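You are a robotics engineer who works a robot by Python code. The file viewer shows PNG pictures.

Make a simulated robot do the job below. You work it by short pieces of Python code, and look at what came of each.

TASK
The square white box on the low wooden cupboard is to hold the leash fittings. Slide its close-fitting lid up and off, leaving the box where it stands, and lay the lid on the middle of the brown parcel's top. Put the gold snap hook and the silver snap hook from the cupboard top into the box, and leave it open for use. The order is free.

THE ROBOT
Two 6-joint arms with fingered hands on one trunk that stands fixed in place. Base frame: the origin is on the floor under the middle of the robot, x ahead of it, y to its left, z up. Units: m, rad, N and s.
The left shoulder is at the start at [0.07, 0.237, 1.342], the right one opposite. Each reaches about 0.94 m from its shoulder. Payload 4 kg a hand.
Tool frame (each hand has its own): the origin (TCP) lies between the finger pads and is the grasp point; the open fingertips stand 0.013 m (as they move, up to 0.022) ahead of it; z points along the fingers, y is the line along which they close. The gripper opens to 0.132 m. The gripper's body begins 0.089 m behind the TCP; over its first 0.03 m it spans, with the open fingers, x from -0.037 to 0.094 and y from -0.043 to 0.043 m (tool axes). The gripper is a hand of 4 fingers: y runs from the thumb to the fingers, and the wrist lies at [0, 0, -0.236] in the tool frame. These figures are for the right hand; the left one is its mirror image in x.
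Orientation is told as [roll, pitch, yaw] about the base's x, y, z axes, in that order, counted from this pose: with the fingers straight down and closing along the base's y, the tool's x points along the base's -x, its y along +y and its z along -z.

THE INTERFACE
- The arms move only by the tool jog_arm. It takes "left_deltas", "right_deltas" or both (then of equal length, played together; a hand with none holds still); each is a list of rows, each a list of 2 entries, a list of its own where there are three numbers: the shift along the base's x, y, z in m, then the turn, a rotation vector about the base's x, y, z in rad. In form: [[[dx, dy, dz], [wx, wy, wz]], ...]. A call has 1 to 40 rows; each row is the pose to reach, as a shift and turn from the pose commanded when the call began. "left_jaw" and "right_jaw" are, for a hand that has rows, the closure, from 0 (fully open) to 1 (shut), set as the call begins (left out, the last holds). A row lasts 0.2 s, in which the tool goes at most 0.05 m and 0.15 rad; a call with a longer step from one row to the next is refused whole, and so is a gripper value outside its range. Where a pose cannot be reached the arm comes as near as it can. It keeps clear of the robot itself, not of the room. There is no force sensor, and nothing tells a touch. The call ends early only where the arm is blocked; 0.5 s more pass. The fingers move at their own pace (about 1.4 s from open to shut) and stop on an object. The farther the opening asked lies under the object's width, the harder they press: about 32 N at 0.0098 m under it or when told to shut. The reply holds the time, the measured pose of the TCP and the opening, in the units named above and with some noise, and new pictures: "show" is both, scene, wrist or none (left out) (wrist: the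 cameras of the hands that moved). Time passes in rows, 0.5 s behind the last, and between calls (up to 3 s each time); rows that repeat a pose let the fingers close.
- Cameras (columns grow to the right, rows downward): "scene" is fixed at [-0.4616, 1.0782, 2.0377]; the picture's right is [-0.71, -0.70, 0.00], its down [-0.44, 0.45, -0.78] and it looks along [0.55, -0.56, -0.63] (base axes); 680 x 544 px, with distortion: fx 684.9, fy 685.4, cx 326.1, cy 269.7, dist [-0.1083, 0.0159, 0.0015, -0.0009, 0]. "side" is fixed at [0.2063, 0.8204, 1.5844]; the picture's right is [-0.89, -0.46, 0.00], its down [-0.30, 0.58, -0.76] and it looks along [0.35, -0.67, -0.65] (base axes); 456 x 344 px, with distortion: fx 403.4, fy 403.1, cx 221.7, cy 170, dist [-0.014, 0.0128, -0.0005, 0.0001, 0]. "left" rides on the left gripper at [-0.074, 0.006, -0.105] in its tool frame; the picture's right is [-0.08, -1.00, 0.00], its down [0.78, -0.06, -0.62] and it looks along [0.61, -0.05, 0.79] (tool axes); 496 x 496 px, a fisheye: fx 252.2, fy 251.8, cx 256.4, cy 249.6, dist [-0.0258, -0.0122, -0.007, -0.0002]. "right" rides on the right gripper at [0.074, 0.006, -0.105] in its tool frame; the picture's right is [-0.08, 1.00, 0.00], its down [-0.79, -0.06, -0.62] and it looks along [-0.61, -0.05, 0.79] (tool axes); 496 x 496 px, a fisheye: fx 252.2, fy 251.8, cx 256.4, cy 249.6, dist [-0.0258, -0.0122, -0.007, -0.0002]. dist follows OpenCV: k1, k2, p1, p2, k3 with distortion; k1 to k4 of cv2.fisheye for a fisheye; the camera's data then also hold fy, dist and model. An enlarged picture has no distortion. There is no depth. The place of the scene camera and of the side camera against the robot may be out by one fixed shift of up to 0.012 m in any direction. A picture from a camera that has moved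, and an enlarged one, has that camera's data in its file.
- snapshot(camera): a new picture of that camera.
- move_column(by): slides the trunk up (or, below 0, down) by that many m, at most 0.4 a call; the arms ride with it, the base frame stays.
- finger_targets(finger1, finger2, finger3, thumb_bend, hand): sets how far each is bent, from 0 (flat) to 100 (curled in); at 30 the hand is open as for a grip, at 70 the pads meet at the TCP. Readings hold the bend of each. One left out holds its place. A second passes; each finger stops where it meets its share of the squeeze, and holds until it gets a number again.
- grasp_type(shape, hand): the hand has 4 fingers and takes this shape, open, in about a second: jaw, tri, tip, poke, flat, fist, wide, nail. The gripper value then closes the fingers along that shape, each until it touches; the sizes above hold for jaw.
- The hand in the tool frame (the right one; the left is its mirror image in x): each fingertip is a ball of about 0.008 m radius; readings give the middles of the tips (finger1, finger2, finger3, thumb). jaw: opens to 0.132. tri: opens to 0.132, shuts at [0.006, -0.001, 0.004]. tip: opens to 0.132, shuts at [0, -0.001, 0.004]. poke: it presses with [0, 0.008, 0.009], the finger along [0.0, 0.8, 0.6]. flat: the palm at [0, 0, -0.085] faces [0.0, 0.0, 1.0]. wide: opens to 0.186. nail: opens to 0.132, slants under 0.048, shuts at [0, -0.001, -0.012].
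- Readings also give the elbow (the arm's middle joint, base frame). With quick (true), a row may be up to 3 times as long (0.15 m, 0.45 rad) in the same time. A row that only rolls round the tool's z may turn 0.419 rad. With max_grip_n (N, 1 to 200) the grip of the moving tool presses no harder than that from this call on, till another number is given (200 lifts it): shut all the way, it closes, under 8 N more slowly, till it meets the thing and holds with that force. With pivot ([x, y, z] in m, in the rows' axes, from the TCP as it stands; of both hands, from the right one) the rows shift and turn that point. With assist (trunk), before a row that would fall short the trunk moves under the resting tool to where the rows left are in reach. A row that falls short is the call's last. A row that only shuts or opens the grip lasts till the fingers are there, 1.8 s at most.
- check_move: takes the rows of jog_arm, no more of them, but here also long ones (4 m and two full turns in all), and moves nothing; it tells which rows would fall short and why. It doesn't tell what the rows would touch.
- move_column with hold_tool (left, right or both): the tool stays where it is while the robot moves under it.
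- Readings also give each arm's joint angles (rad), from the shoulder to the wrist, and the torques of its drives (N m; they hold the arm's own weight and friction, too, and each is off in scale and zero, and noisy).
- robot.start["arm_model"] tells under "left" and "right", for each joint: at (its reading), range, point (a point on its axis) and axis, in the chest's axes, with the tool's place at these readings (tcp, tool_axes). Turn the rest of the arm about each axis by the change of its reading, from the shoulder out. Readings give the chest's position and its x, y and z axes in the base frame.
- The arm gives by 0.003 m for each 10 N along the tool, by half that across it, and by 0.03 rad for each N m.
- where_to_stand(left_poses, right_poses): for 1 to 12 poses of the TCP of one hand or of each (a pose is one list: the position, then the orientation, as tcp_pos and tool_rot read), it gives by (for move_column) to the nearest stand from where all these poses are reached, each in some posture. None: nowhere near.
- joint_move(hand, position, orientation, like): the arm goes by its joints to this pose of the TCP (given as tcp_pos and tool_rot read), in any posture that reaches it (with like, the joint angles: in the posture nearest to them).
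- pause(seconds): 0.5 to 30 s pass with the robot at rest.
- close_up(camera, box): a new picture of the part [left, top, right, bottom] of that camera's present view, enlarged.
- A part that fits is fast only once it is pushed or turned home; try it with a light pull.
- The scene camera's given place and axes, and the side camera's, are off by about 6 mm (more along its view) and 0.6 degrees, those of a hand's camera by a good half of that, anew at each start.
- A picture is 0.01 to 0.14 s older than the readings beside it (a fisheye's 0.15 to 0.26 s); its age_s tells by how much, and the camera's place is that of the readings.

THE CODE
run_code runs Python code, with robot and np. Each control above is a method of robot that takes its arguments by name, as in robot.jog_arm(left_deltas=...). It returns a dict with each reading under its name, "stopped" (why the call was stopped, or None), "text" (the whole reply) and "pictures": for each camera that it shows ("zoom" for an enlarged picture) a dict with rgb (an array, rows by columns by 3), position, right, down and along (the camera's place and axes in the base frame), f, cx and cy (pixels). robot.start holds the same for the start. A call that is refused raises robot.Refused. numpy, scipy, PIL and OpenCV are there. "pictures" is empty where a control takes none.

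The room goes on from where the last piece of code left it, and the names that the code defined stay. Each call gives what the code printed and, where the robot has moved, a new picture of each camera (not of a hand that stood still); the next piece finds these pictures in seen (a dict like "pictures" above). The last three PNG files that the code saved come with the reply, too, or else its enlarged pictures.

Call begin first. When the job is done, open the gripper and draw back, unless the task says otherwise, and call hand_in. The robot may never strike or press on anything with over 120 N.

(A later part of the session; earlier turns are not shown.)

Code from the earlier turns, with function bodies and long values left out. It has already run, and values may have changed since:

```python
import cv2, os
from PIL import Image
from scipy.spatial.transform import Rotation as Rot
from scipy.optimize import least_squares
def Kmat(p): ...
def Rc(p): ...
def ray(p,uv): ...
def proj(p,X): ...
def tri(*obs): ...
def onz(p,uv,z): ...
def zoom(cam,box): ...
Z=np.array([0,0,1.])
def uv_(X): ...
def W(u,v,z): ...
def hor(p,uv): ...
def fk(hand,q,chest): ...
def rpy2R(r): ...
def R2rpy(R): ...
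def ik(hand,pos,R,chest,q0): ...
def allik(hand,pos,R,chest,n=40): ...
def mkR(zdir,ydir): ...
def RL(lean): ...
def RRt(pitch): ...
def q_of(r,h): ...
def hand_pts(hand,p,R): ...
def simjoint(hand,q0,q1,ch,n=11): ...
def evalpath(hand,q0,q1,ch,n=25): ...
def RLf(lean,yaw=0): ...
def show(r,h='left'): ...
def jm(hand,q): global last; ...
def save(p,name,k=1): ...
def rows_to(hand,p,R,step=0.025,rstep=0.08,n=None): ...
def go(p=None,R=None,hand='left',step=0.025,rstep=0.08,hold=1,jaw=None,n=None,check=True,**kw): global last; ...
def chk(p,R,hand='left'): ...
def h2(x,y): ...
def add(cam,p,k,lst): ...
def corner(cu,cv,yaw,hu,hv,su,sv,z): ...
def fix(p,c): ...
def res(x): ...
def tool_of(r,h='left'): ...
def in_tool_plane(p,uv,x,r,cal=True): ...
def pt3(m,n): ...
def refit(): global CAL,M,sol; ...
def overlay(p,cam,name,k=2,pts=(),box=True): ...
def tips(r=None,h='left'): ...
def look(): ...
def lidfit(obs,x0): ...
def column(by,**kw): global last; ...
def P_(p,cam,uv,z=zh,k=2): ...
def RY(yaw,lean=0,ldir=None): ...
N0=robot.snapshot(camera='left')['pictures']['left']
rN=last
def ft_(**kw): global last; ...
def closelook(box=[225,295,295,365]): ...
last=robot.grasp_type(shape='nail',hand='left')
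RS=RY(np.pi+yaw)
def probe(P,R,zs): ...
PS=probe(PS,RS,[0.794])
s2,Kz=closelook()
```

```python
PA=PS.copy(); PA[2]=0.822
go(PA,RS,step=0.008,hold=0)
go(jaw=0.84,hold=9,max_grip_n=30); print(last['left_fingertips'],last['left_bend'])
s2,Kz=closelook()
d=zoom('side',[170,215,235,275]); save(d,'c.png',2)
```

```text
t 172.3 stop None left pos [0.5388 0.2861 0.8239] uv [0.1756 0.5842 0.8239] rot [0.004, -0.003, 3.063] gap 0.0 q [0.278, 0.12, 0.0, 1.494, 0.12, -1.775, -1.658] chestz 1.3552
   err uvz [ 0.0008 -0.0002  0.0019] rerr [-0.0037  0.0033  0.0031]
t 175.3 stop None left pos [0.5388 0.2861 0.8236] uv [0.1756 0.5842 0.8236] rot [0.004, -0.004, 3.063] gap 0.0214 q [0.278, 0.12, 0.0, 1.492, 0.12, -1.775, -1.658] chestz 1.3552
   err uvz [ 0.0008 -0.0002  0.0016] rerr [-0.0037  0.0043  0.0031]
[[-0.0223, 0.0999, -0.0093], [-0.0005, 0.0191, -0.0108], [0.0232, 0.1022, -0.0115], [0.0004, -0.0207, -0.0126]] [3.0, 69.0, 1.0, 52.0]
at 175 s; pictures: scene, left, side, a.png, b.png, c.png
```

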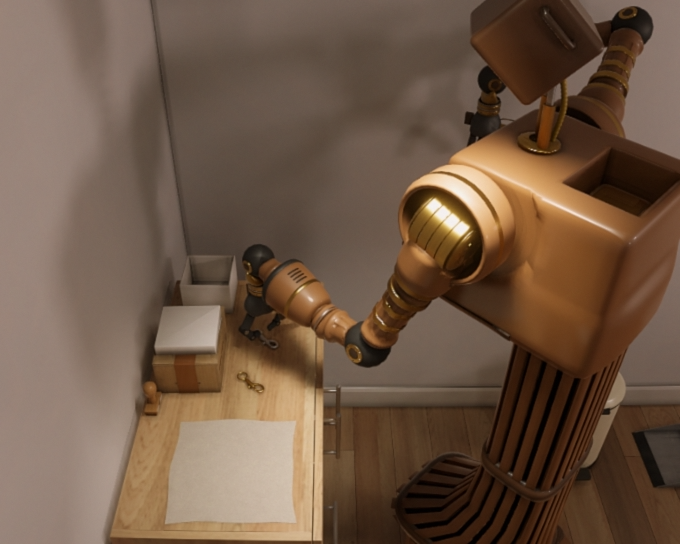

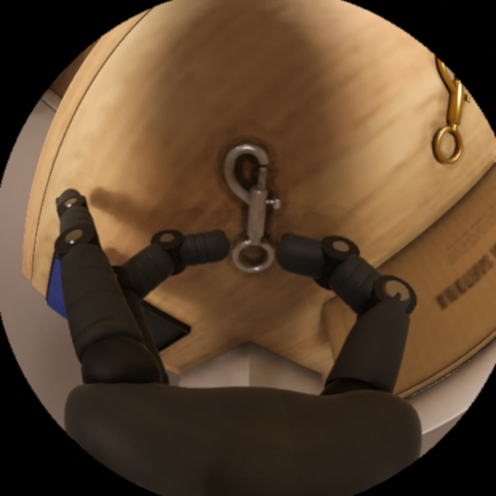

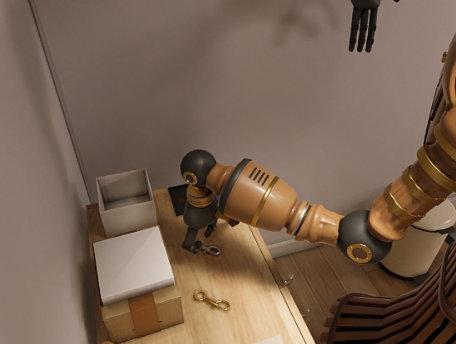

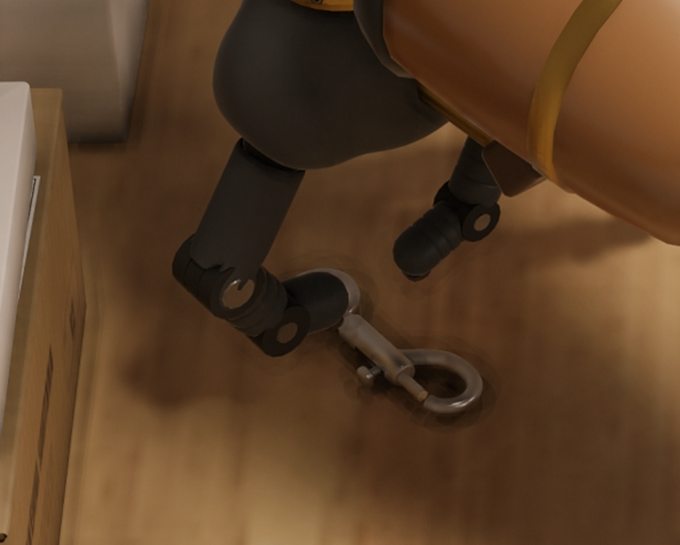

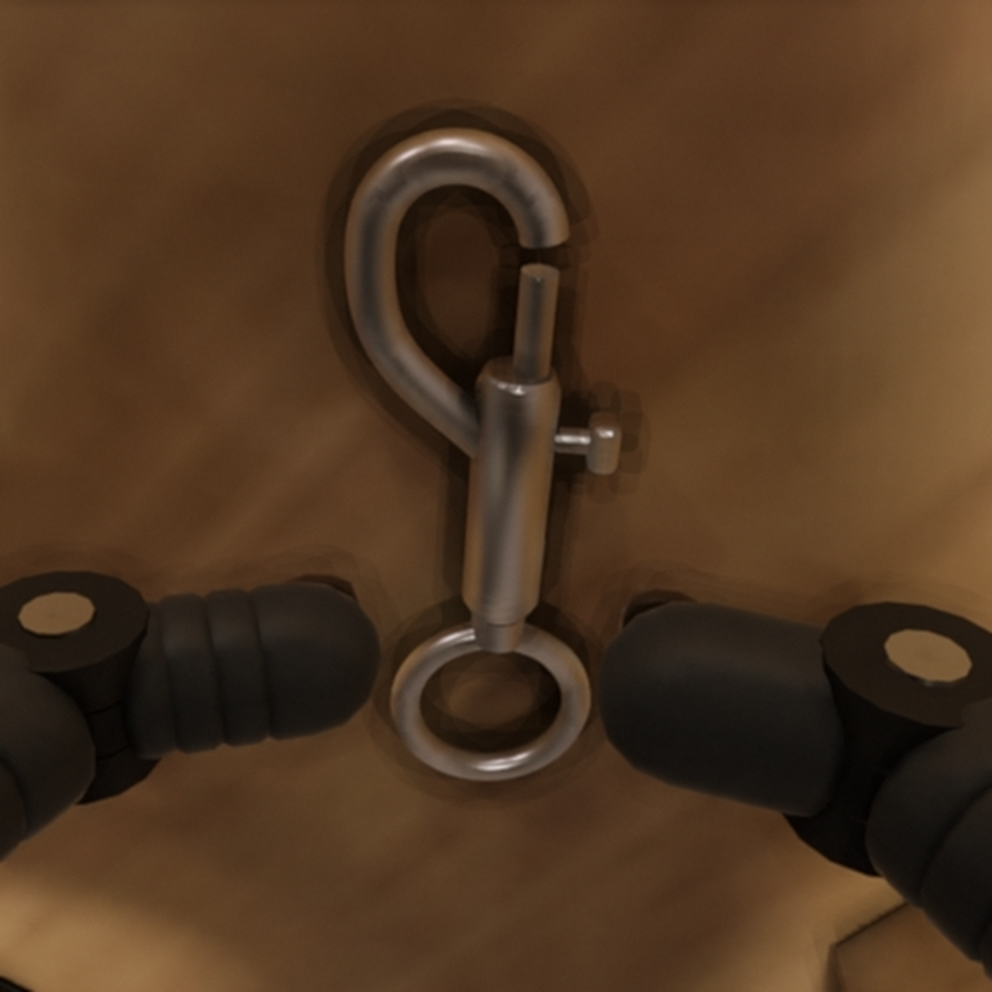

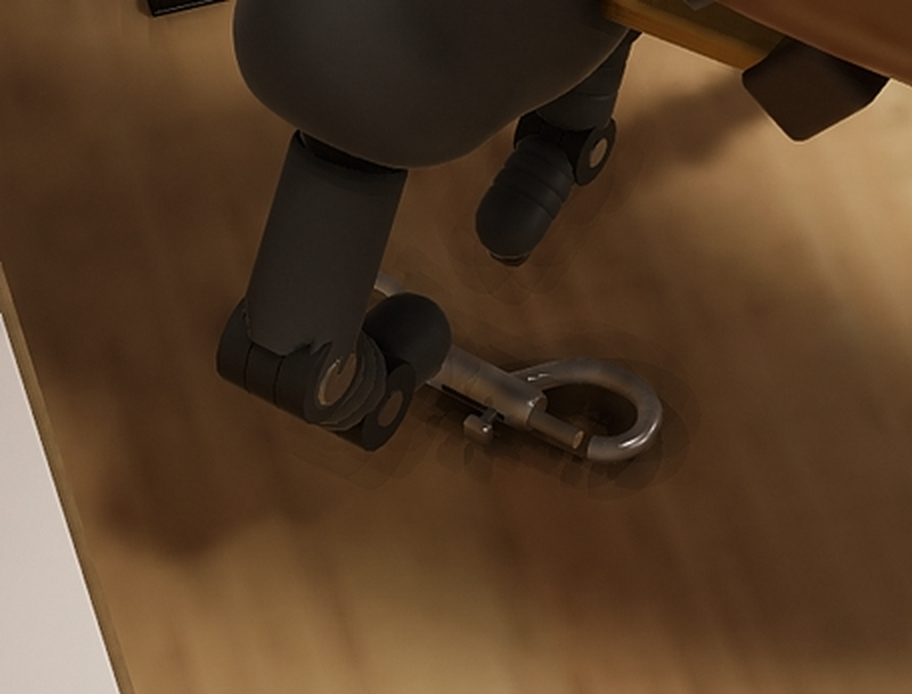

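```python
b0=P_(Kz,'left',(501,608),0.8055); b1=P_(Kz,'left',(520,375),0.8055); kn=P_(Kz,'left',(604,446),0.8055); print(b0,b1,kn)
ax=(b0-b1)/np.linalg.norm(b0-b1); yaw=np.arctan2(ax[1],ax[0]); print('yaw',yaw)
c=b0-ax*0.0105; print('grip at',c)
RS=Rot.from_rotvec(ax*-0.06).as_matrix()@RY(np.pi+yaw)
PS=c-RS@np.array([0,-0.001,-0.008])+np.array([0.0005,0.0005,0]); PS[2]=0.812
go(PS,RS,step=0.004,rstep=0.03,hold=1)
PS=probe(PS,RS,[0.801,0.7945])
Kz=zoom('left',[205,190,305,290]); save(Kz,'a.png',1)
go(jaw=1,n=1,hold=0,max_grip_n=5); print(last['left_fingertips'],last['left_bend'])
ims=[zoom('left',[205,170,305,270])['rgb']]
for dz in [0.003,0.005,0.007,0.010]:
    go(PS+Z*dz,RS,n=1,hold=0); print('   ',last['left_fingertips'],last['left_bend'])
    ims.append(zoom('left',[205,170,305,270])['rgb'])
    if last['left_finger_gap']<0.001: break
Image.fromarray(np.hstack(ims)).save('b.png')
s2=zoom('scene',[235,310,290,360]); save(s2,'c.png',1)
```

```text
[0.5507 0.2881 0.8055] [0.5196 0.2904 0.8055] [0.5283 0.3    0.8055]
yaw -0.0743972415703366
grip at [0.5402 0.2889 0.8055]
t 176.2 stop None left pos [0.5409 0.2894 0.8136] uv [0.1748 0.588  0.8136] rot [0.06, 0.001, 3.063] gap 0.0214 q [0.286, 0.15, 0.0, 1.447, 0.204, -1.738, -1.658] chestz 1.3552
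   err uvz [-0.0008  0.0013  0.0016] rerr [-0.0001 -0.001  -0.0042]
t 177.5 stop None left pos [0.5406 0.2866 0.8011] uv [0.1765 0.5859 0.8011] rot [0.058, 0.0, 3.064] gap 0.0214 q [0.283, 0.147, 0.0, 1.417, 0.199, -1.707, -1.663] chestz 1.3552
   err uvz [ 0.001  -0.0009  0.0001] rerr [ 0.002  -0.0002 -0.0032]
      z 0.801 meas 0.8011 tq [16.93, 3.58, -0.13, 8.02, -0.06, 0.0, 0.09] tips [-0.0093 -0.0108 -0.0115 -0.0126]
t 178.6 stop None left pos [0.5401 0.2877 0.7985] uv [0.1754 0.5863 0.7985] rot [0.056, 0.002, 3.064] gap 0.0217 q [0.281, 0.145, 0.0, 1.407, 0.195, -1.693, -1.667] chestz 1.3552
   err uvz [-0.0002 -0.0005  0.004 ] rerr [ 0.0038 -0.0023 -0.0032]
      z 0.7945 meas 0.7985 tq [14.84, 2.15, -0.12, 6.95, 0.08, -0.12, 0.08] tips [-0.0093 -0.0108 -0.0115 -0.0126]
t 180.1 stop None left pos [0.5399 0.2867 0.7964] uv [0.176  0.5854 0.7964] rot [0.058, 0.0, 3.063] gap 0.0053 q [0.281, 0.145, 0.0, 1.407, 0.199, -1.693, -1.665] chestz 1.3552
   err uvz [ 0.0004 -0.0013  0.0019] rerr [ 0.002  -0.0002 -0.0042]
[[-0.0228, 0.0924, -0.0052], [0.0002, 0.0088, -0.0111], [0.023, 0.0946, -0.0066], [0.0002, -0.0139, -0.0128]] [10.0, 74.0, 9.0, 90.0]
t 180.8 stop None left pos [0.5399 0.2857 0.7991] uv [0.1767 0.5847 0.7991] rot [0.062, 0.0, 3.063] gap 0.0047 q [0.281, 0.145, 0.0, 1.412, 0.204, -1.702, -1.665] chestz 1.3552
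   err uvz [ 0.0011 -0.002   0.0016] rerr [-0.002   0.0002 -0.0042]
    [[-0.0231, 0.089, -0.0019], [0.0002, 0.0088, -0.0111], [0.0227, 0.0897, -0.0024], [0.0002, -0.0139, -0.0128]] [15.0, 74.0, 14.0, 90.0]
t 181.5 stop None left pos [0.5405 0.2863 0.8006] uv [0.1767 0.5856 0.8006] rot [0.062, 0.0, 3.063] gap 0.0047 q [0.283, 0.147, 0.0, 1.417, 0.204, -1.707, -1.663] chestz 1.3552
   err uvz [ 0.0011 -0.0012  0.0011] rerr [-0.002   0.0002 -0.0042]
    [[-0.0232, 0.0858, 0.0004], [0.0002, 0.0088, -0.0111], [0.0219, 0.0875, 0.0004], [0.0002, -0.0139, -0.0128]] [18.0, 74.0, 15.0, 90.0]
t 182.2 stop None left pos [0.5392 0.287  0.8027] uv [0.1753 0.5851 0.8027] rot [0.061, -0.001, 3.063] gap 0.0047 q [0.281, 0.147, 0.0, 1.422, 0.204, -1.71, -1.662] chestz 1.3552
   err uvz [-0.0003 -0.0016  0.0012] rerr [-0.0009  0.0011 -0.0042]
    [[-0.0227, 0.0855, 0.0], [0.0002, 0.0088, -0.0111], [0.0239, 0.0869, 0.0002], [0.0002, -0.0139, -0.0128]] [19.0, 74.0, 15.0, 90.0]
t 182.8 stop None left pos [0.5408 0.2865 0.8059] uv [0.1768 0.5859 0.8059] rot [0.059, 0.002, 3.063] gap 0.0047 q [0.281, 0.147, 0.0, 1.429, 0.201, -1.717, -1.662] chestz 1.3552
   err uvz [ 0.0012 -0.0008  0.0014] rerr [ 0.0008 -0.0021 -0.0042]
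    [[-0.0227, 0.0842, 0.0011], [0.0002, 0.0088, -0.0111], [0.0239, 0.0869, 0.0002], [0.0002, -0.0139, -0.0128]] [20.0, 74.0, 15.0, 90.0]
at 183 s; pictures: scene, left, side, a.png, c.png
```

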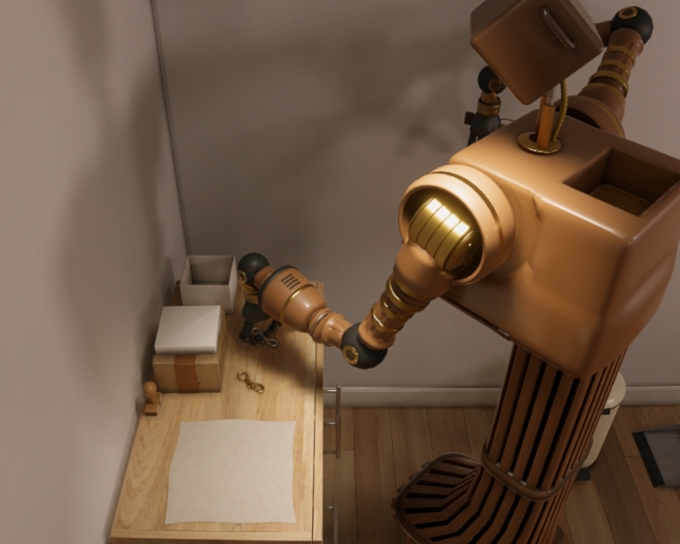

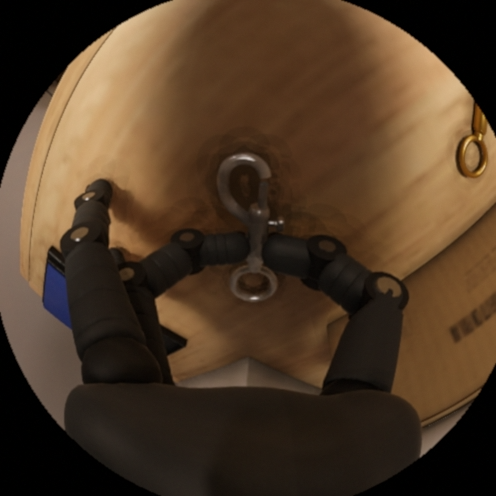

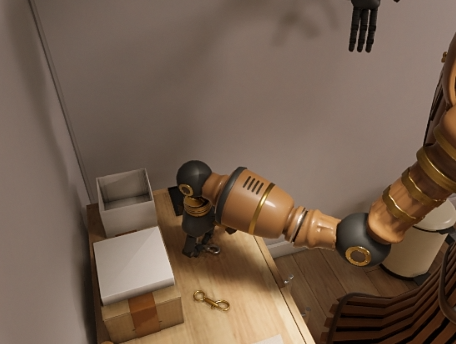

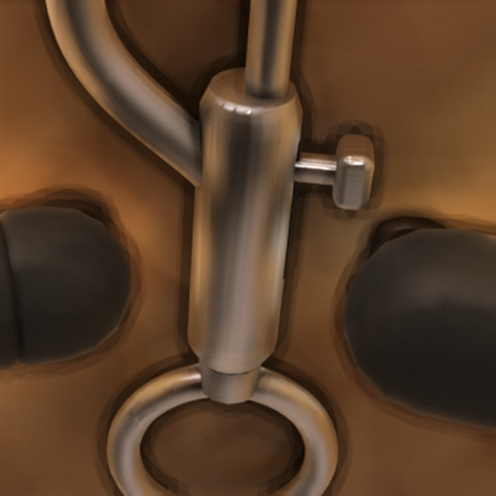

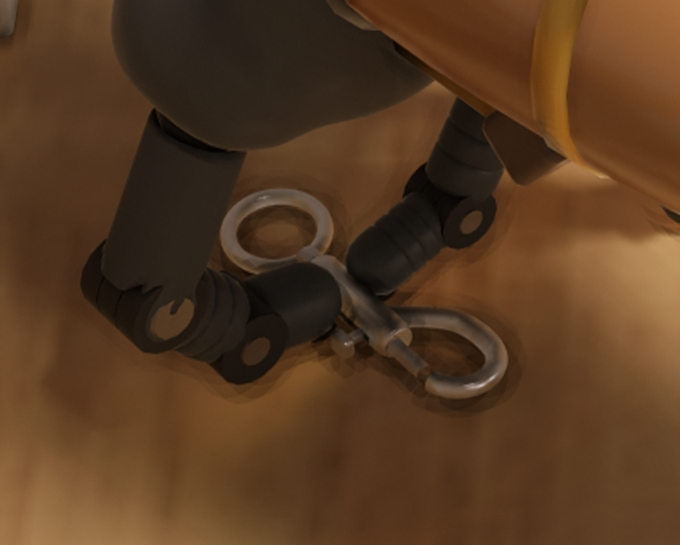

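```python
go(PS+Z*0.032,RS,step=0.004,hold=8); print('   ',last['left_fingertips'],last['left_bend'])
s2,Kz=closelook()
```

```text
t 185.7 stop None left pos [0.5408 0.2875 0.8283] uv [0.176  0.5866 0.8283] rot [0.059, 0.001, 3.063] gap 0.0047 q [0.288, 0.155, 0.0, 1.484, 0.211, -1.777, -1.651] chestz 1.3552
   err uvz [ 0.0005 -0.0001  0.0018] rerr [ 0.0009 -0.0011 -0.0042]
    [[-0.0227, 0.0842, 0.0011], [0.0002, 0.0088, -0.0111], [0.0239, 0.0869, 0.0002], [0.0002, -0.0139, -0.0128]] [20.0, 74.0, 15.0, 90.0]
at 186 s; pictures: scene, left, side, a.png, b.png
```

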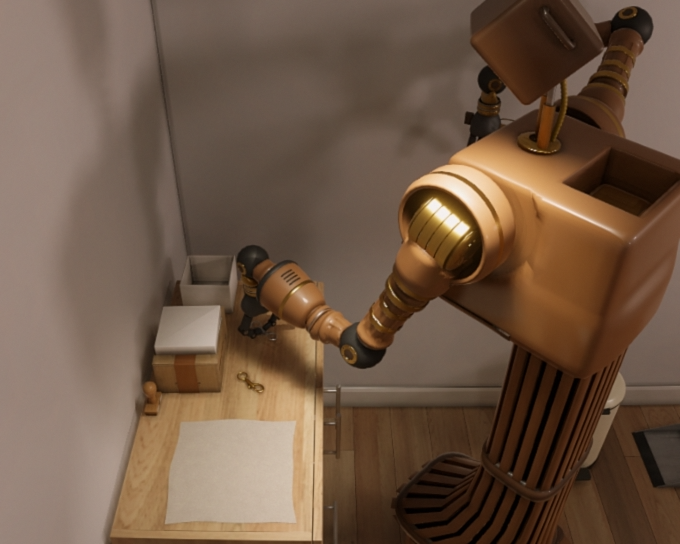

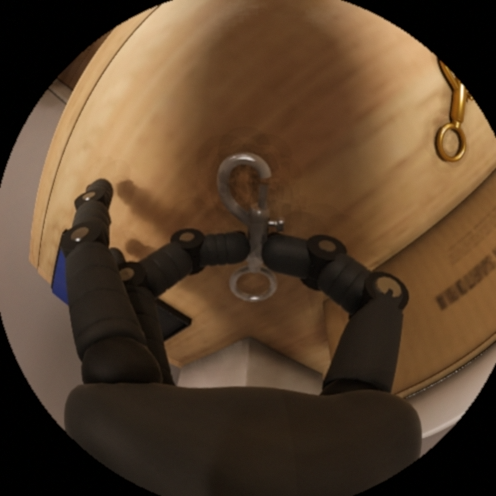

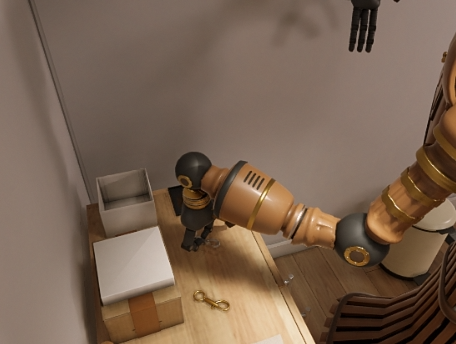

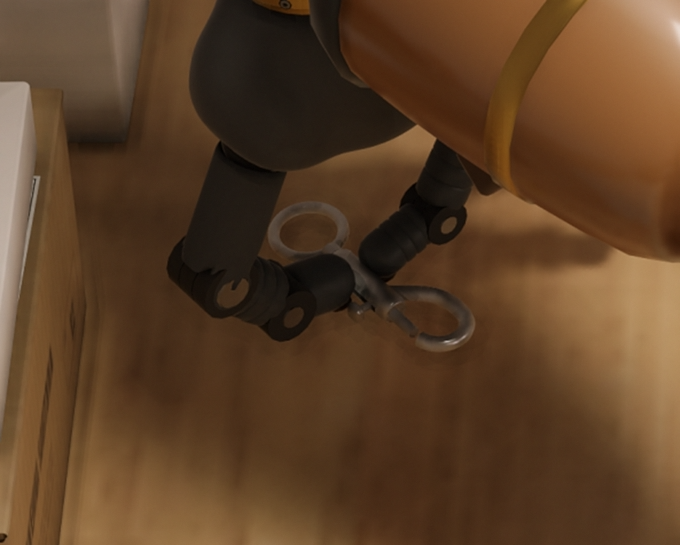

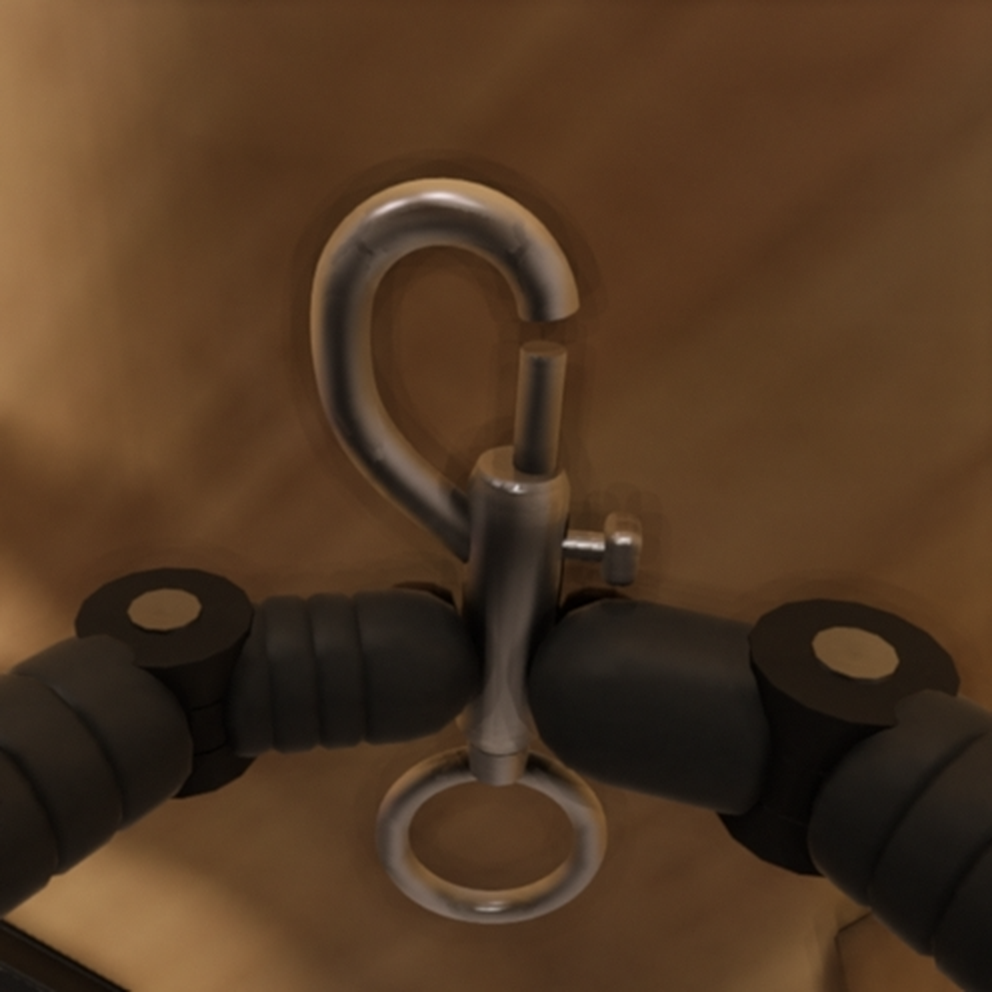

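```python
go(PS+Z*0.029,RS,step=0.004,hold=1)
ft_(finger1=62,finger3=62)
for i in range(4):
    last=robot.pause(seconds=3); print(last['left_fingertips'],last['left_bend'])
N1=robot.snapshot(camera='left')['pictures']['left']; rN1=last; overlay(N1,'left','c.png',pts=tips(),box=False)
s2=zoom('scene',[225,295,295,365]); save(s2,'a.png',1)
```

```text
t 186.2 stop None left pos [0.5406 0.287  0.8257] uv [0.1763 0.5861 0.8257] rot [0.059, 0.001, 3.063] gap 0.0047 q [0.286, 0.152, 0.0, 1.48, 0.208, -1.772, -1.651] chestz 1.3552
   err uvz [ 0.0007 -0.0006  0.0022] rerr [ 0.0009 -0.0011 -0.0042]
None gap 0.0781 fingers [29.0, 74.0, 24.0, 90.0] [[-0.0231, 0.0737, 0.0056], [0.0002, 0.0088, -0.0111], [0.0234, 0.0795, 0.0042], [0.0002, -0.0139, -0.0128]]
[[-0.0229, 0.0729, 0.0067], [0.0002, 0.0088, -0.0111], [0.0227, 0.0785, 0.0042], [0.0002, -0.0139, -0.0128]] [30.0, 74.0, 26.0, 90.0]
[[-0.0229, 0.0729, 0.0067], [0.0002, 0.0088, -0.0111], [0.0227, 0.0785, 0.0042], [0.0002, -0.0139, -0.0128]] [30.0, 74.0, 26.0, 90.0]
[[-0.0229, 0.0729, 0.0067], [0.0002, 0.0088, -0.0111], [0.0227, 0.0785, 0.0042], [0.0002, -0.0139, -0.0128]] [30.0, 74.0, 26.0, 90.0]
[[-0.0229, 0.0729, 0.0067], [0.0002, 0.0088, -0.0111], [0.0227, 0.0785, 0.0042], [0.0002, -0.0139, -0.0128]] [30.0, 74.0, 26.0, 90.0]
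at 199 s; pictures: scene, left, side, c.png, a.png
```

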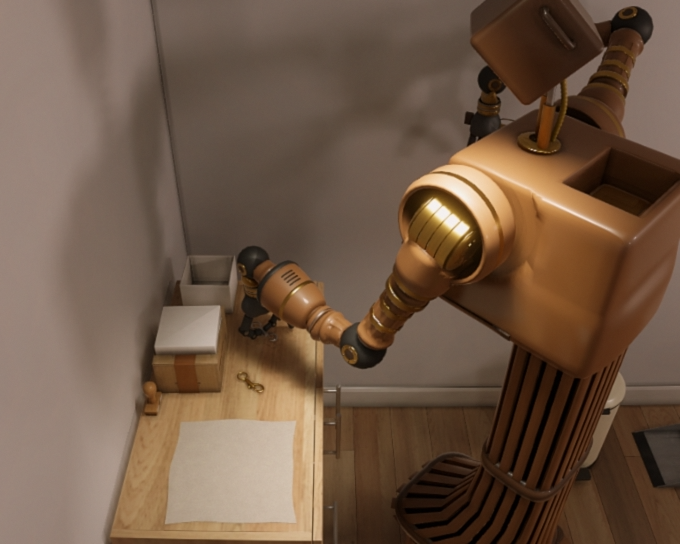

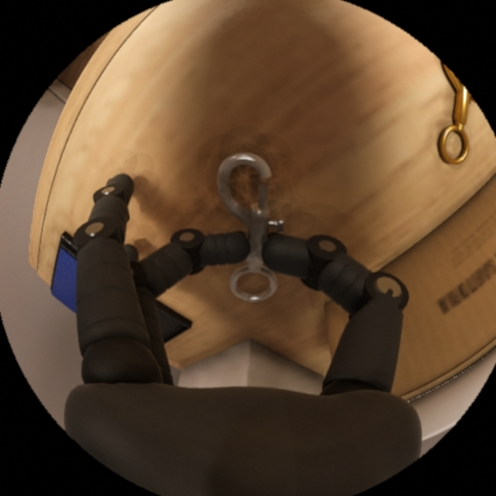

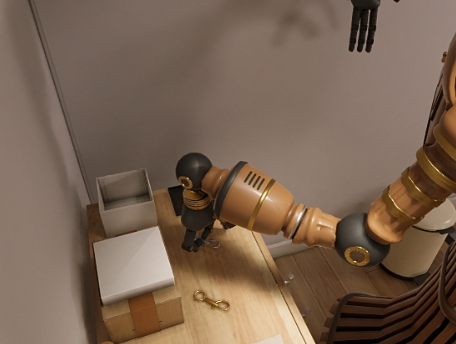

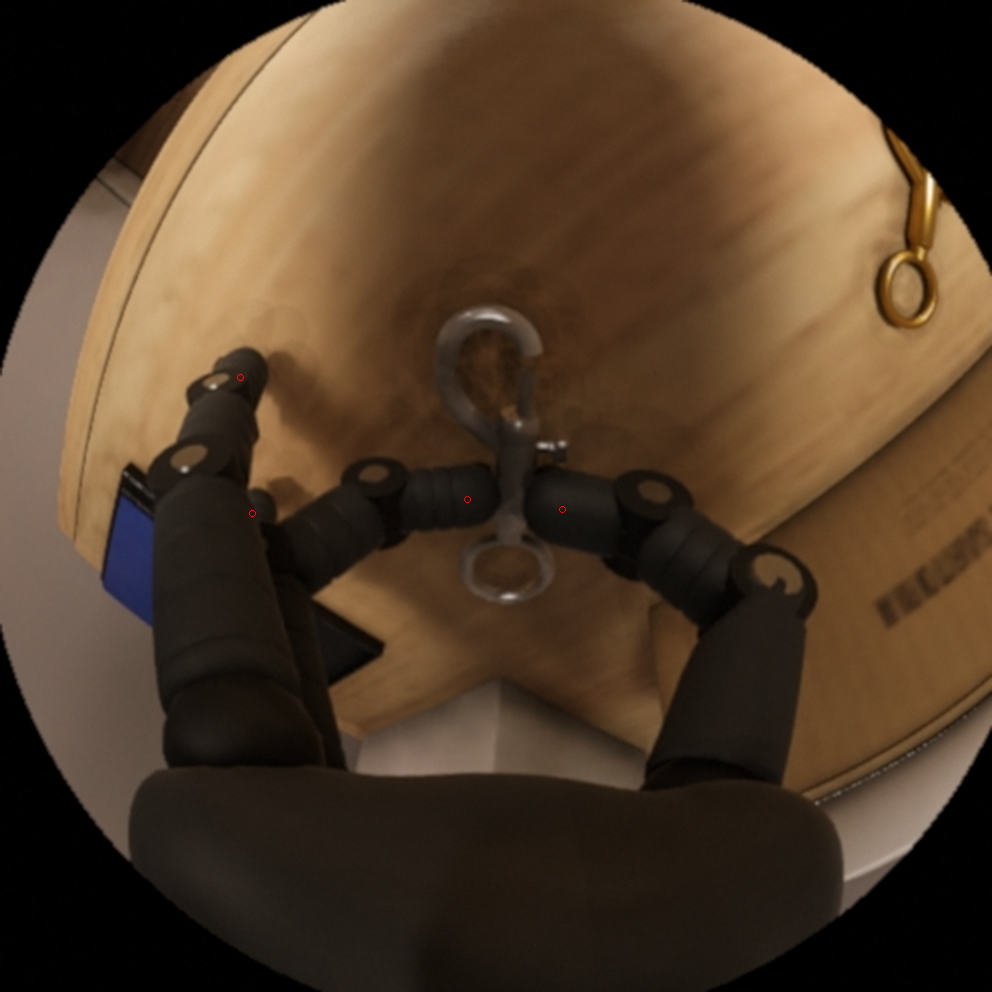

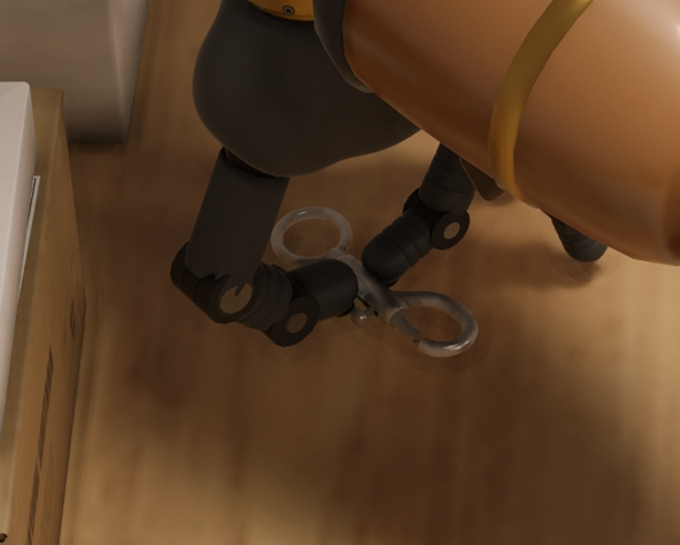

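```python
for i in range(4):
    ft_(finger1=62,finger3=62)
    f=np.array(last['left_fingertips'])
    if f[1,1]-f[3,1]<0.019: print('grip changed'); break
N1=robot.snapshot(camera='left')['pictures']['left']; rN1=last; overlay(N1,'left','c.png',pts=tips(),box=False)
```

```text
None gap 0.0693 fingers [34.0, 74.0, 31.0, 90.0] [[-0.0224, 0.0636, 0.011], [0.0002, 0.0088, -0.0111], [0.0232, 0.0712, 0.0082], [0.0002, -0.0139, -0.0128]]
None gap 0.066 fingers [35.0, 76.0, 36.0, 56.0] [[-0.0231, 0.0618, 0.0115], [-0.0004, 0.0048, -0.0139], [0.0231, 0.0596, 0.0124], [-0.0004, -0.012, -0.0133]]
grip changed
at 202 s; pictures: scene, left, side, c.png
```

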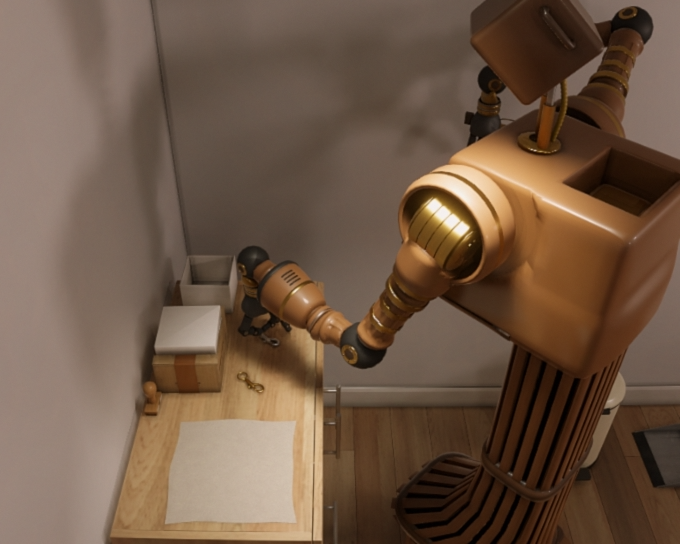

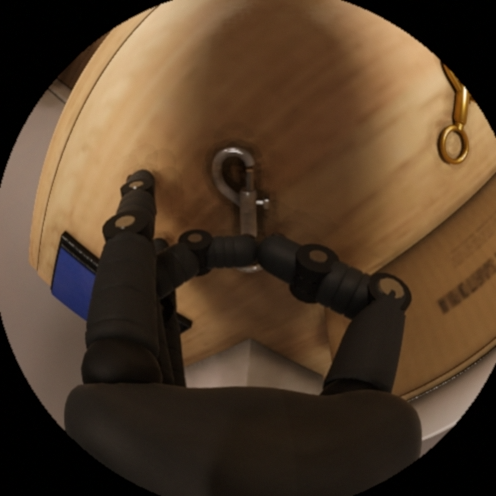

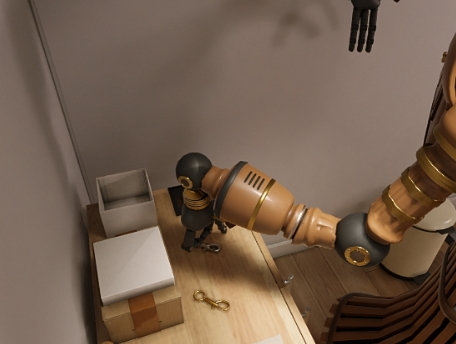

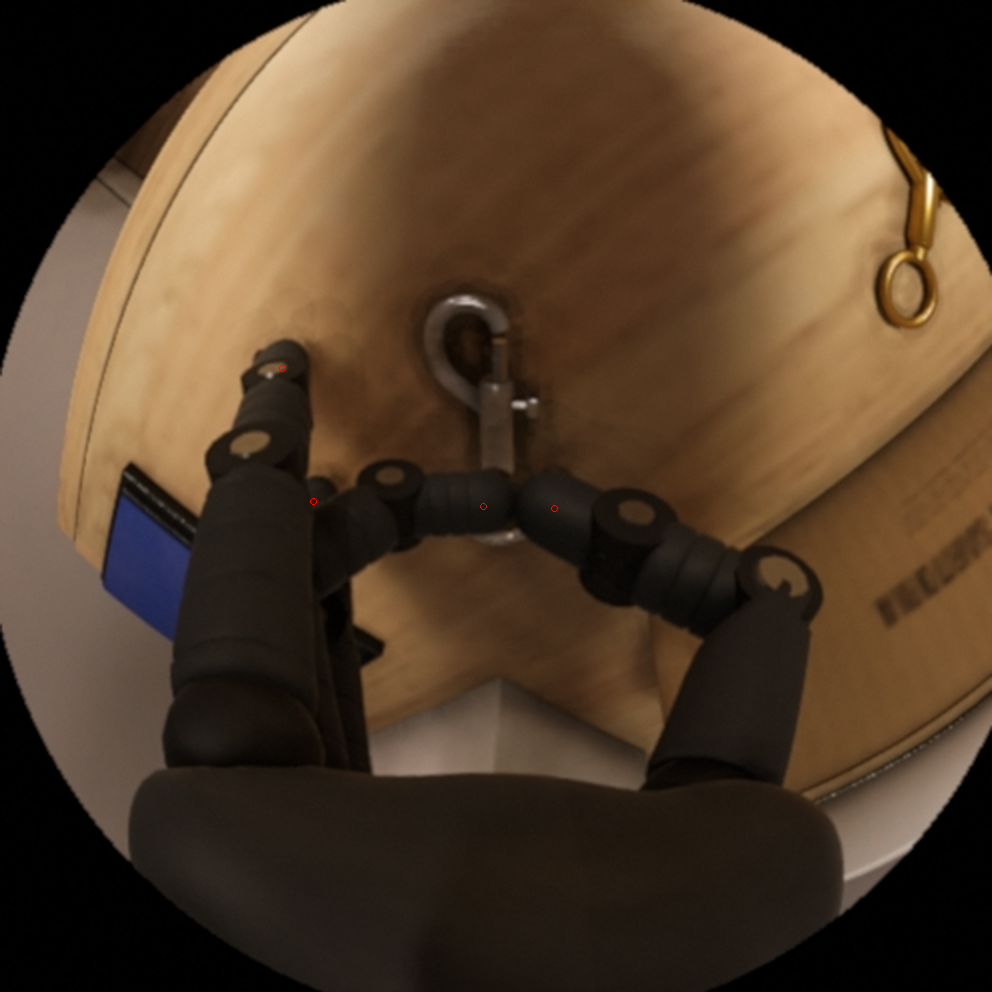

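```python
RS0=RY(np.pi+yaw); PA=PS.copy(); PA[2]=0.865
go(PA,RS0,step=0.008,hold=0,max_grip_n=30)
last=robot.grasp_type(shape='nail',hand='left')
go(jaw=0.82,hold=9); print(last['left_fingertips'],last['left_bend'])
ims=[zoom('left',[90,150,430,380])['rgb']]
ft_(finger1=100,finger3=100)
for i in range(3):
    last=robot.pause(seconds=2); print(last['left_fingertips'],last['left_bend'])
ims.append(zoom('left',[90,150,430,380])['rgb'])
Image.fromarray(np.hstack(ims)).save('b.png')
s2=zoom('scene',[225,280,295,350]); save(s2,'a.png',1)
```

```text
t 203.4 stop None left pos [0.5405 0.2865 0.8665] uv [0.1765 0.5857 0.8665] rot [0.003, -0.001, 3.063] gap 0.049 q [0.305, 0.131, 0.0, 1.583, 0.136, -1.888, -1.646] chestz 1.3552
   err uvz [ 0.001  -0.001   0.0015] rerr [-0.0029  0.0012 -0.0042]
t 208.0 stop None left pos [0.5404 0.2866 0.866 ] uv [0.1764 0.5857 0.866 ] rot [0.005, -0.001, 3.063] gap 0.0241 q [0.305, 0.133, 0.0, 1.581, 0.138, -1.888, -1.646] chestz 1.3552
   err uvz [ 0.0008 -0.0011  0.001 ] rerr [-0.0049  0.0014 -0.0042]
[[-0.0223, 0.1028, -0.0114], [0.0, 0.0192, -0.0105], [0.0232, 0.1008, -0.0107], [0.0002, -0.0225, -0.0137]] [1.0, 68.0, 2.0, 51.0]
None gap 0.063 fingers [43.0, 68.0, 41.0, 95.0] [[-0.0235, 0.049, 0.0145], [0.0, 0.0192, -0.0105], [0.0226, 0.0528, 0.0143], [-0.0002, -0.0216, -0.0105]]
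[[-0.0227, -0.0178, -0.0124], [0.0, 0.0192, -0.0105], [0.023, -0.0157, -0.0059], [0.0005, -0.0218, -0.0132]] [84.0, 68.0, 81.0, 45.0]
[[-0.0227, -0.0214, -0.044], [0.0, 0.0192, -0.0105], [0.0225, -0.021, -0.0428], [0.0001, -0.0226, -0.0117]] [100.0, 68.0, 99.0, 52.0]
[[-0.0227, -0.0214, -0.044], [0.0, 0.0192, -0.0105], [0.0223, -0.0216, -0.0446], [-0.0003, -0.021, -0.0131]] [100.0, 68.0, 100.0, 54.0]
at 215 s; pictures: scene, left, side, b.png, a.png
```

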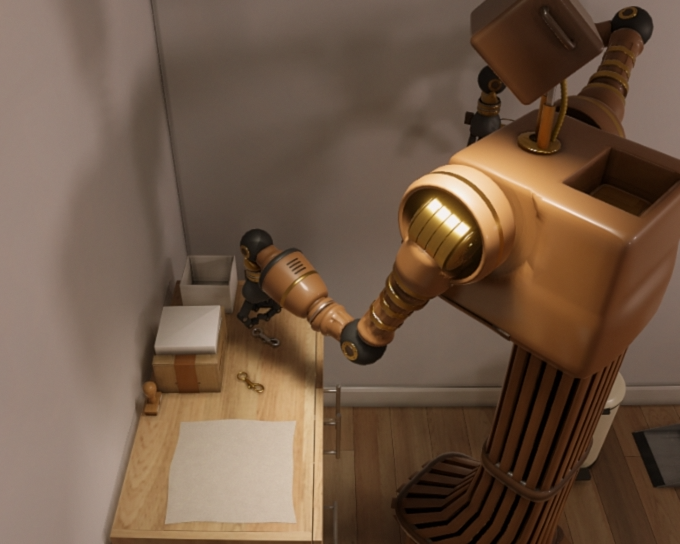

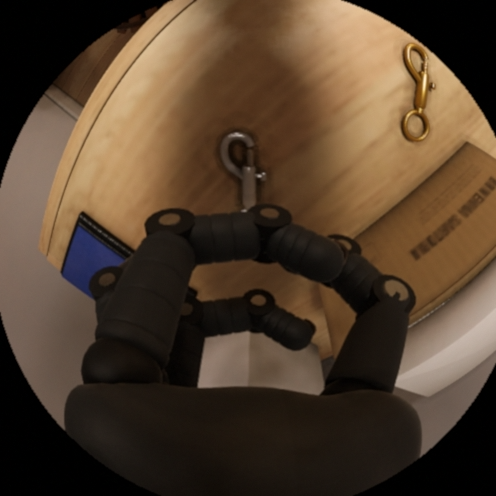

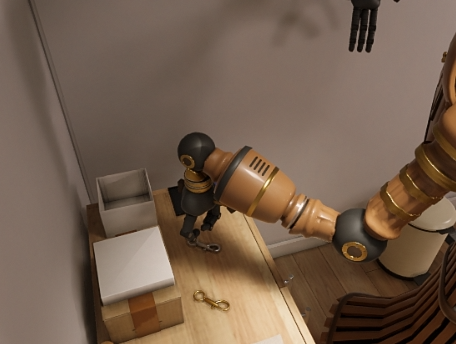

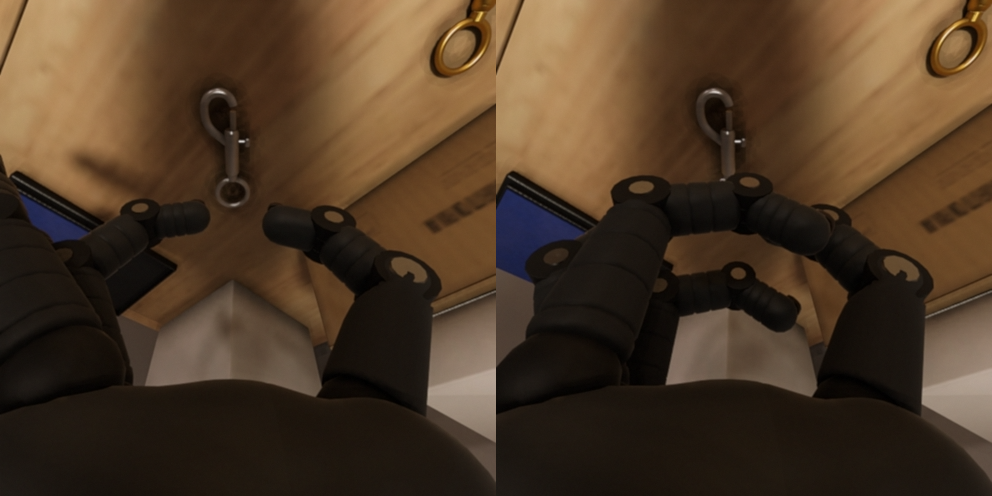

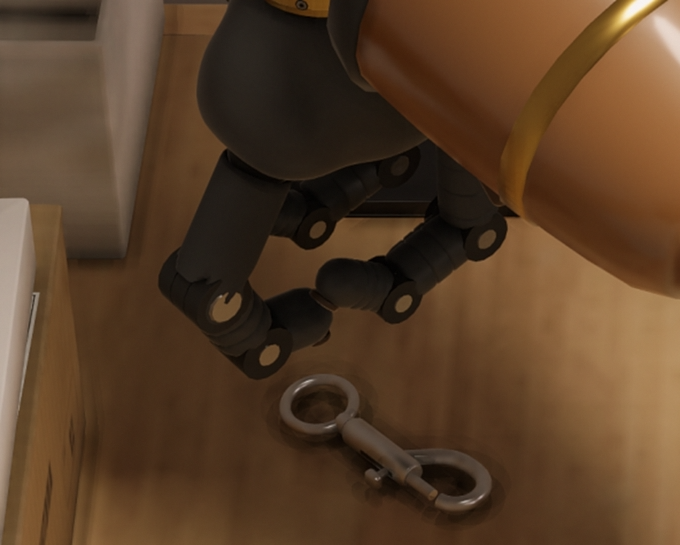

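```python
go(hold=0,max_grip_n=5)
def view():
    a=zoom('scene',[228,288,283,338])['rgb']; b=zoom('side',[165,205,225,255])['rgb']; c=zoom('left',[150,170,420,340])['rgb']
    return np.hstack([cv2.resize(x,(int(x.shape[1]*400/x.shape[0]),400)) for x in (a,b,c)])
ims=[view()]
ft_(finger2=82,thumb_bend=82); ims.append(view())
last=robot.pause(seconds=2); print(last['left_fingertips'],last['left_bend']); ims.append(view())
Image.fromarray(np.vstack(ims)).save('a.png')
```

```text
t 215.5 stop None left pos [0.5404 0.2866 0.866 ] uv [0.1764 0.5857 0.866 ] rot [0.005, -0.001, 3.063] gap 0.0239 q [0.305, 0.133, 0.0, 1.581, 0.138, -1.888, -1.646] chestz 1.3552
   err uvz [ 0.0008 -0.0011  0.001 ] rerr [-0.0049  0.0014 -0.0042]
None gap 0.0261 fingers [100.0, 71.0, 100.0, 63.0] [[-0.0227, -0.0214, -0.044], [-0.0003, 0.0151, -0.0078], [0.0223, -0.0216, -0.0446], [-0.0007, -0.0112, -0.0119]]
[[-0.0227, -0.0214, -0.044], [0.0002, 0.0126, -0.0029], [0.0223, -0.0216, -0.0446], [0.0002, 0.0074, -0.0183]] [100.0, 70.0, 100.0, 81.0]
at 219 s; pictures: scene, left, side, a.png
```

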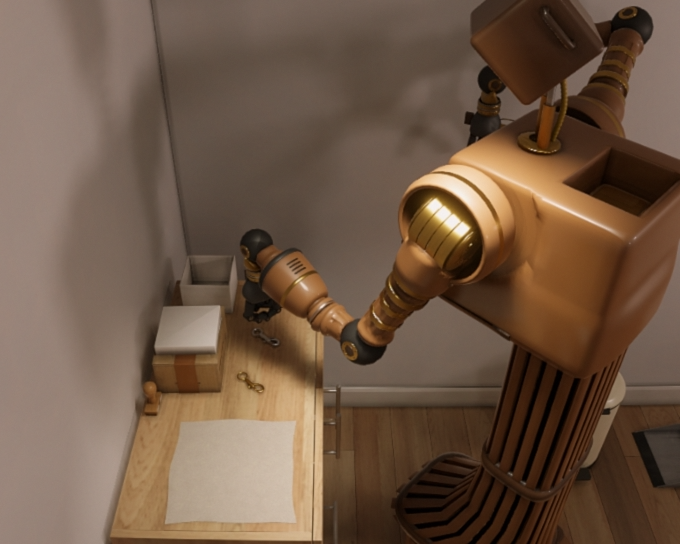

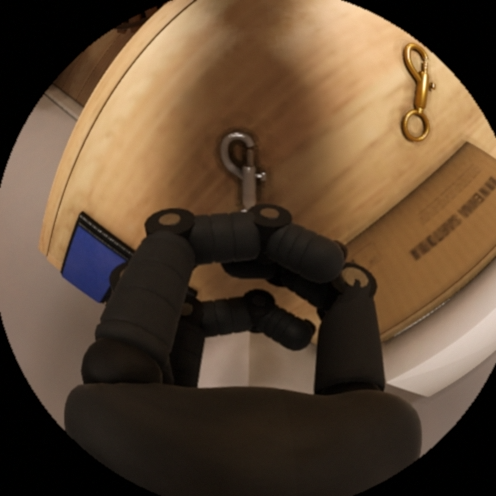

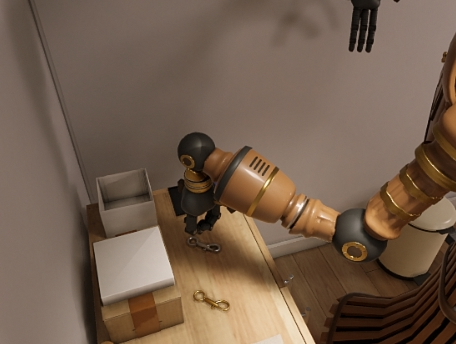

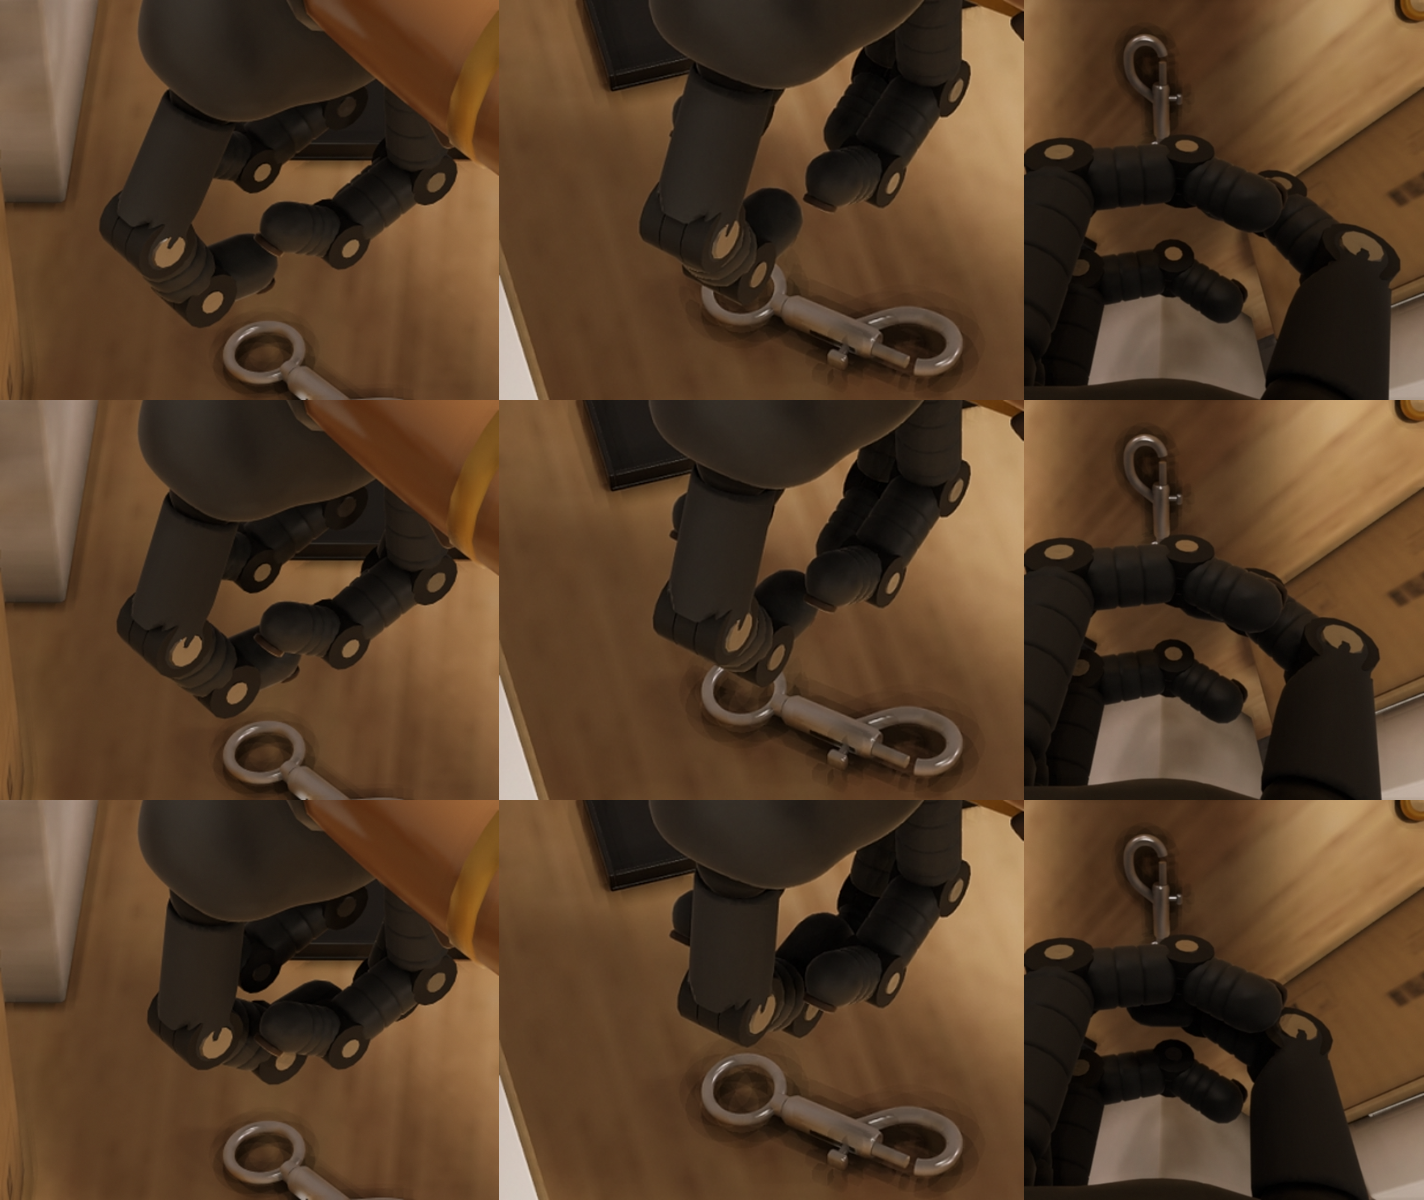

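```python
go(hold=0,max_grip_n=30)
last=robot.grasp_type(shape='nail',hand='left'); last=robot.pause(seconds=2); print(last['left_fingertips'],last['left_bend'])
D={'f1 dist flat':((60,207),-0.032),'f1 mid flat':((60,243),-0.033),'f1 dist 20':((90,197),-0.032),'f1 mid 20':((80,236),-0.033),'f1 dist 30':((106.3,190.8),-0.032),'f1 mid 30':((93.8,228.3),-0.033),
'f1 mid 62':((118.3,221.8),-0.033),'f1 mid 100':((170.3,219),-0.033),'f2 dist grip':((186.8,235.8),-0.009),'f2 mid grip':((127,273),-0.010),'f2 dist open':((168,238),-0.009),'f2 mid open':((112,276),-0.010),
'th dist grip':((326.3,244.8),-0.010),'th mid grip':((387.3,286.3),-0.011),'th dist open':((340,245),-0.010),'th mid open':((395,290),-0.011),'th mid wide':((420,302),-0.011),'th mid 81':((352,277),-0.011)}
G={k:in_tool_plane(N0,uv,x,rN) for k,(uv,x) in D.items()}
for k in G: print(k,G[k])
def circ(P):
    P=np.array(P)[:,1:]; s=least_squares(lambda x:np.linalg.norm(P-x[:2],axis=1)-x[2],[np.sign(P[0,0])*0.03,-0.09,0.05]); return s.x,s.fun
print(circ([G[k] for k in G if k.startswith('f1 mid')])); print(circ([G[k] for k in G if k.startswith('th mid')]))
s2=zoom('scene',[205,235,315,345]); save(s2,'a.png',2)
```

```text
t 219.5 stop None left pos [0.5404 0.2866 0.866 ] uv [0.1764 0.5857 0.866 ] rot [0.005, -0.001, 3.063] gap 0.0331 q [0.305, 0.133, 0.0, 1.581, 0.138, -1.888, -1.646] chestz 1.3552
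   err uvz [ 0.0008 -0.0011  0.001 ] rerr [-0.0049  0.0014 -0.0042]
[[-0.0236, 0.1028, -0.0119], [0.0008, 0.0739, 0.0052], [0.023, 0.1028, -0.0119], [0.0002, -0.076, 0.0037]] [0.0, 30.0, 1.0, 30.0]
f1 dist flat [-0.032   0.086  -0.0303]
f1 mid flat [-0.033   0.0641 -0.0562]
f1 dist 20 [-0.032   0.0726 -0.0222]
f1 mid 20 [-0.033   0.0573 -0.052 ]
f1 dist 30 [-0.032   0.0666 -0.0166]
f1 mid 30 [-0.033   0.054  -0.0474]
f1 mid 62 [-0.033   0.0459 -0.0432]
f1 mid 100 [-0.033   0.0278 -0.0407]
f2 dist grip [-0.009   0.0301 -0.0159]
f2 mid grip [-0.01    0.0485 -0.0435]
f2 dist open [-0.009   0.0384 -0.0183]
f2 mid open [-0.01    0.0545 -0.046 ]
th dist grip [-0.01   -0.0328 -0.0179]
th mid grip [-0.011  -0.0535 -0.0447]
th dist open [-0.01   -0.0397 -0.0174]
th mid open [-0.011  -0.0566 -0.0468]
th mid wide [-0.011  -0.067  -0.0538]
th mid 81 [-0.011  -0.0386 -0.0397]
(array([ 0.0293, -0.0852,  0.0447]), array([ 0.0006, -0.0013,  0.0004,  0.0004, -0.0001]))
(array([-0.0246, -0.1029,  0.0648]), array([ 0.0002, -0.0002,  0.    , -0.    ]))
at 222 s; pictures: scene, left, side, a.png
```

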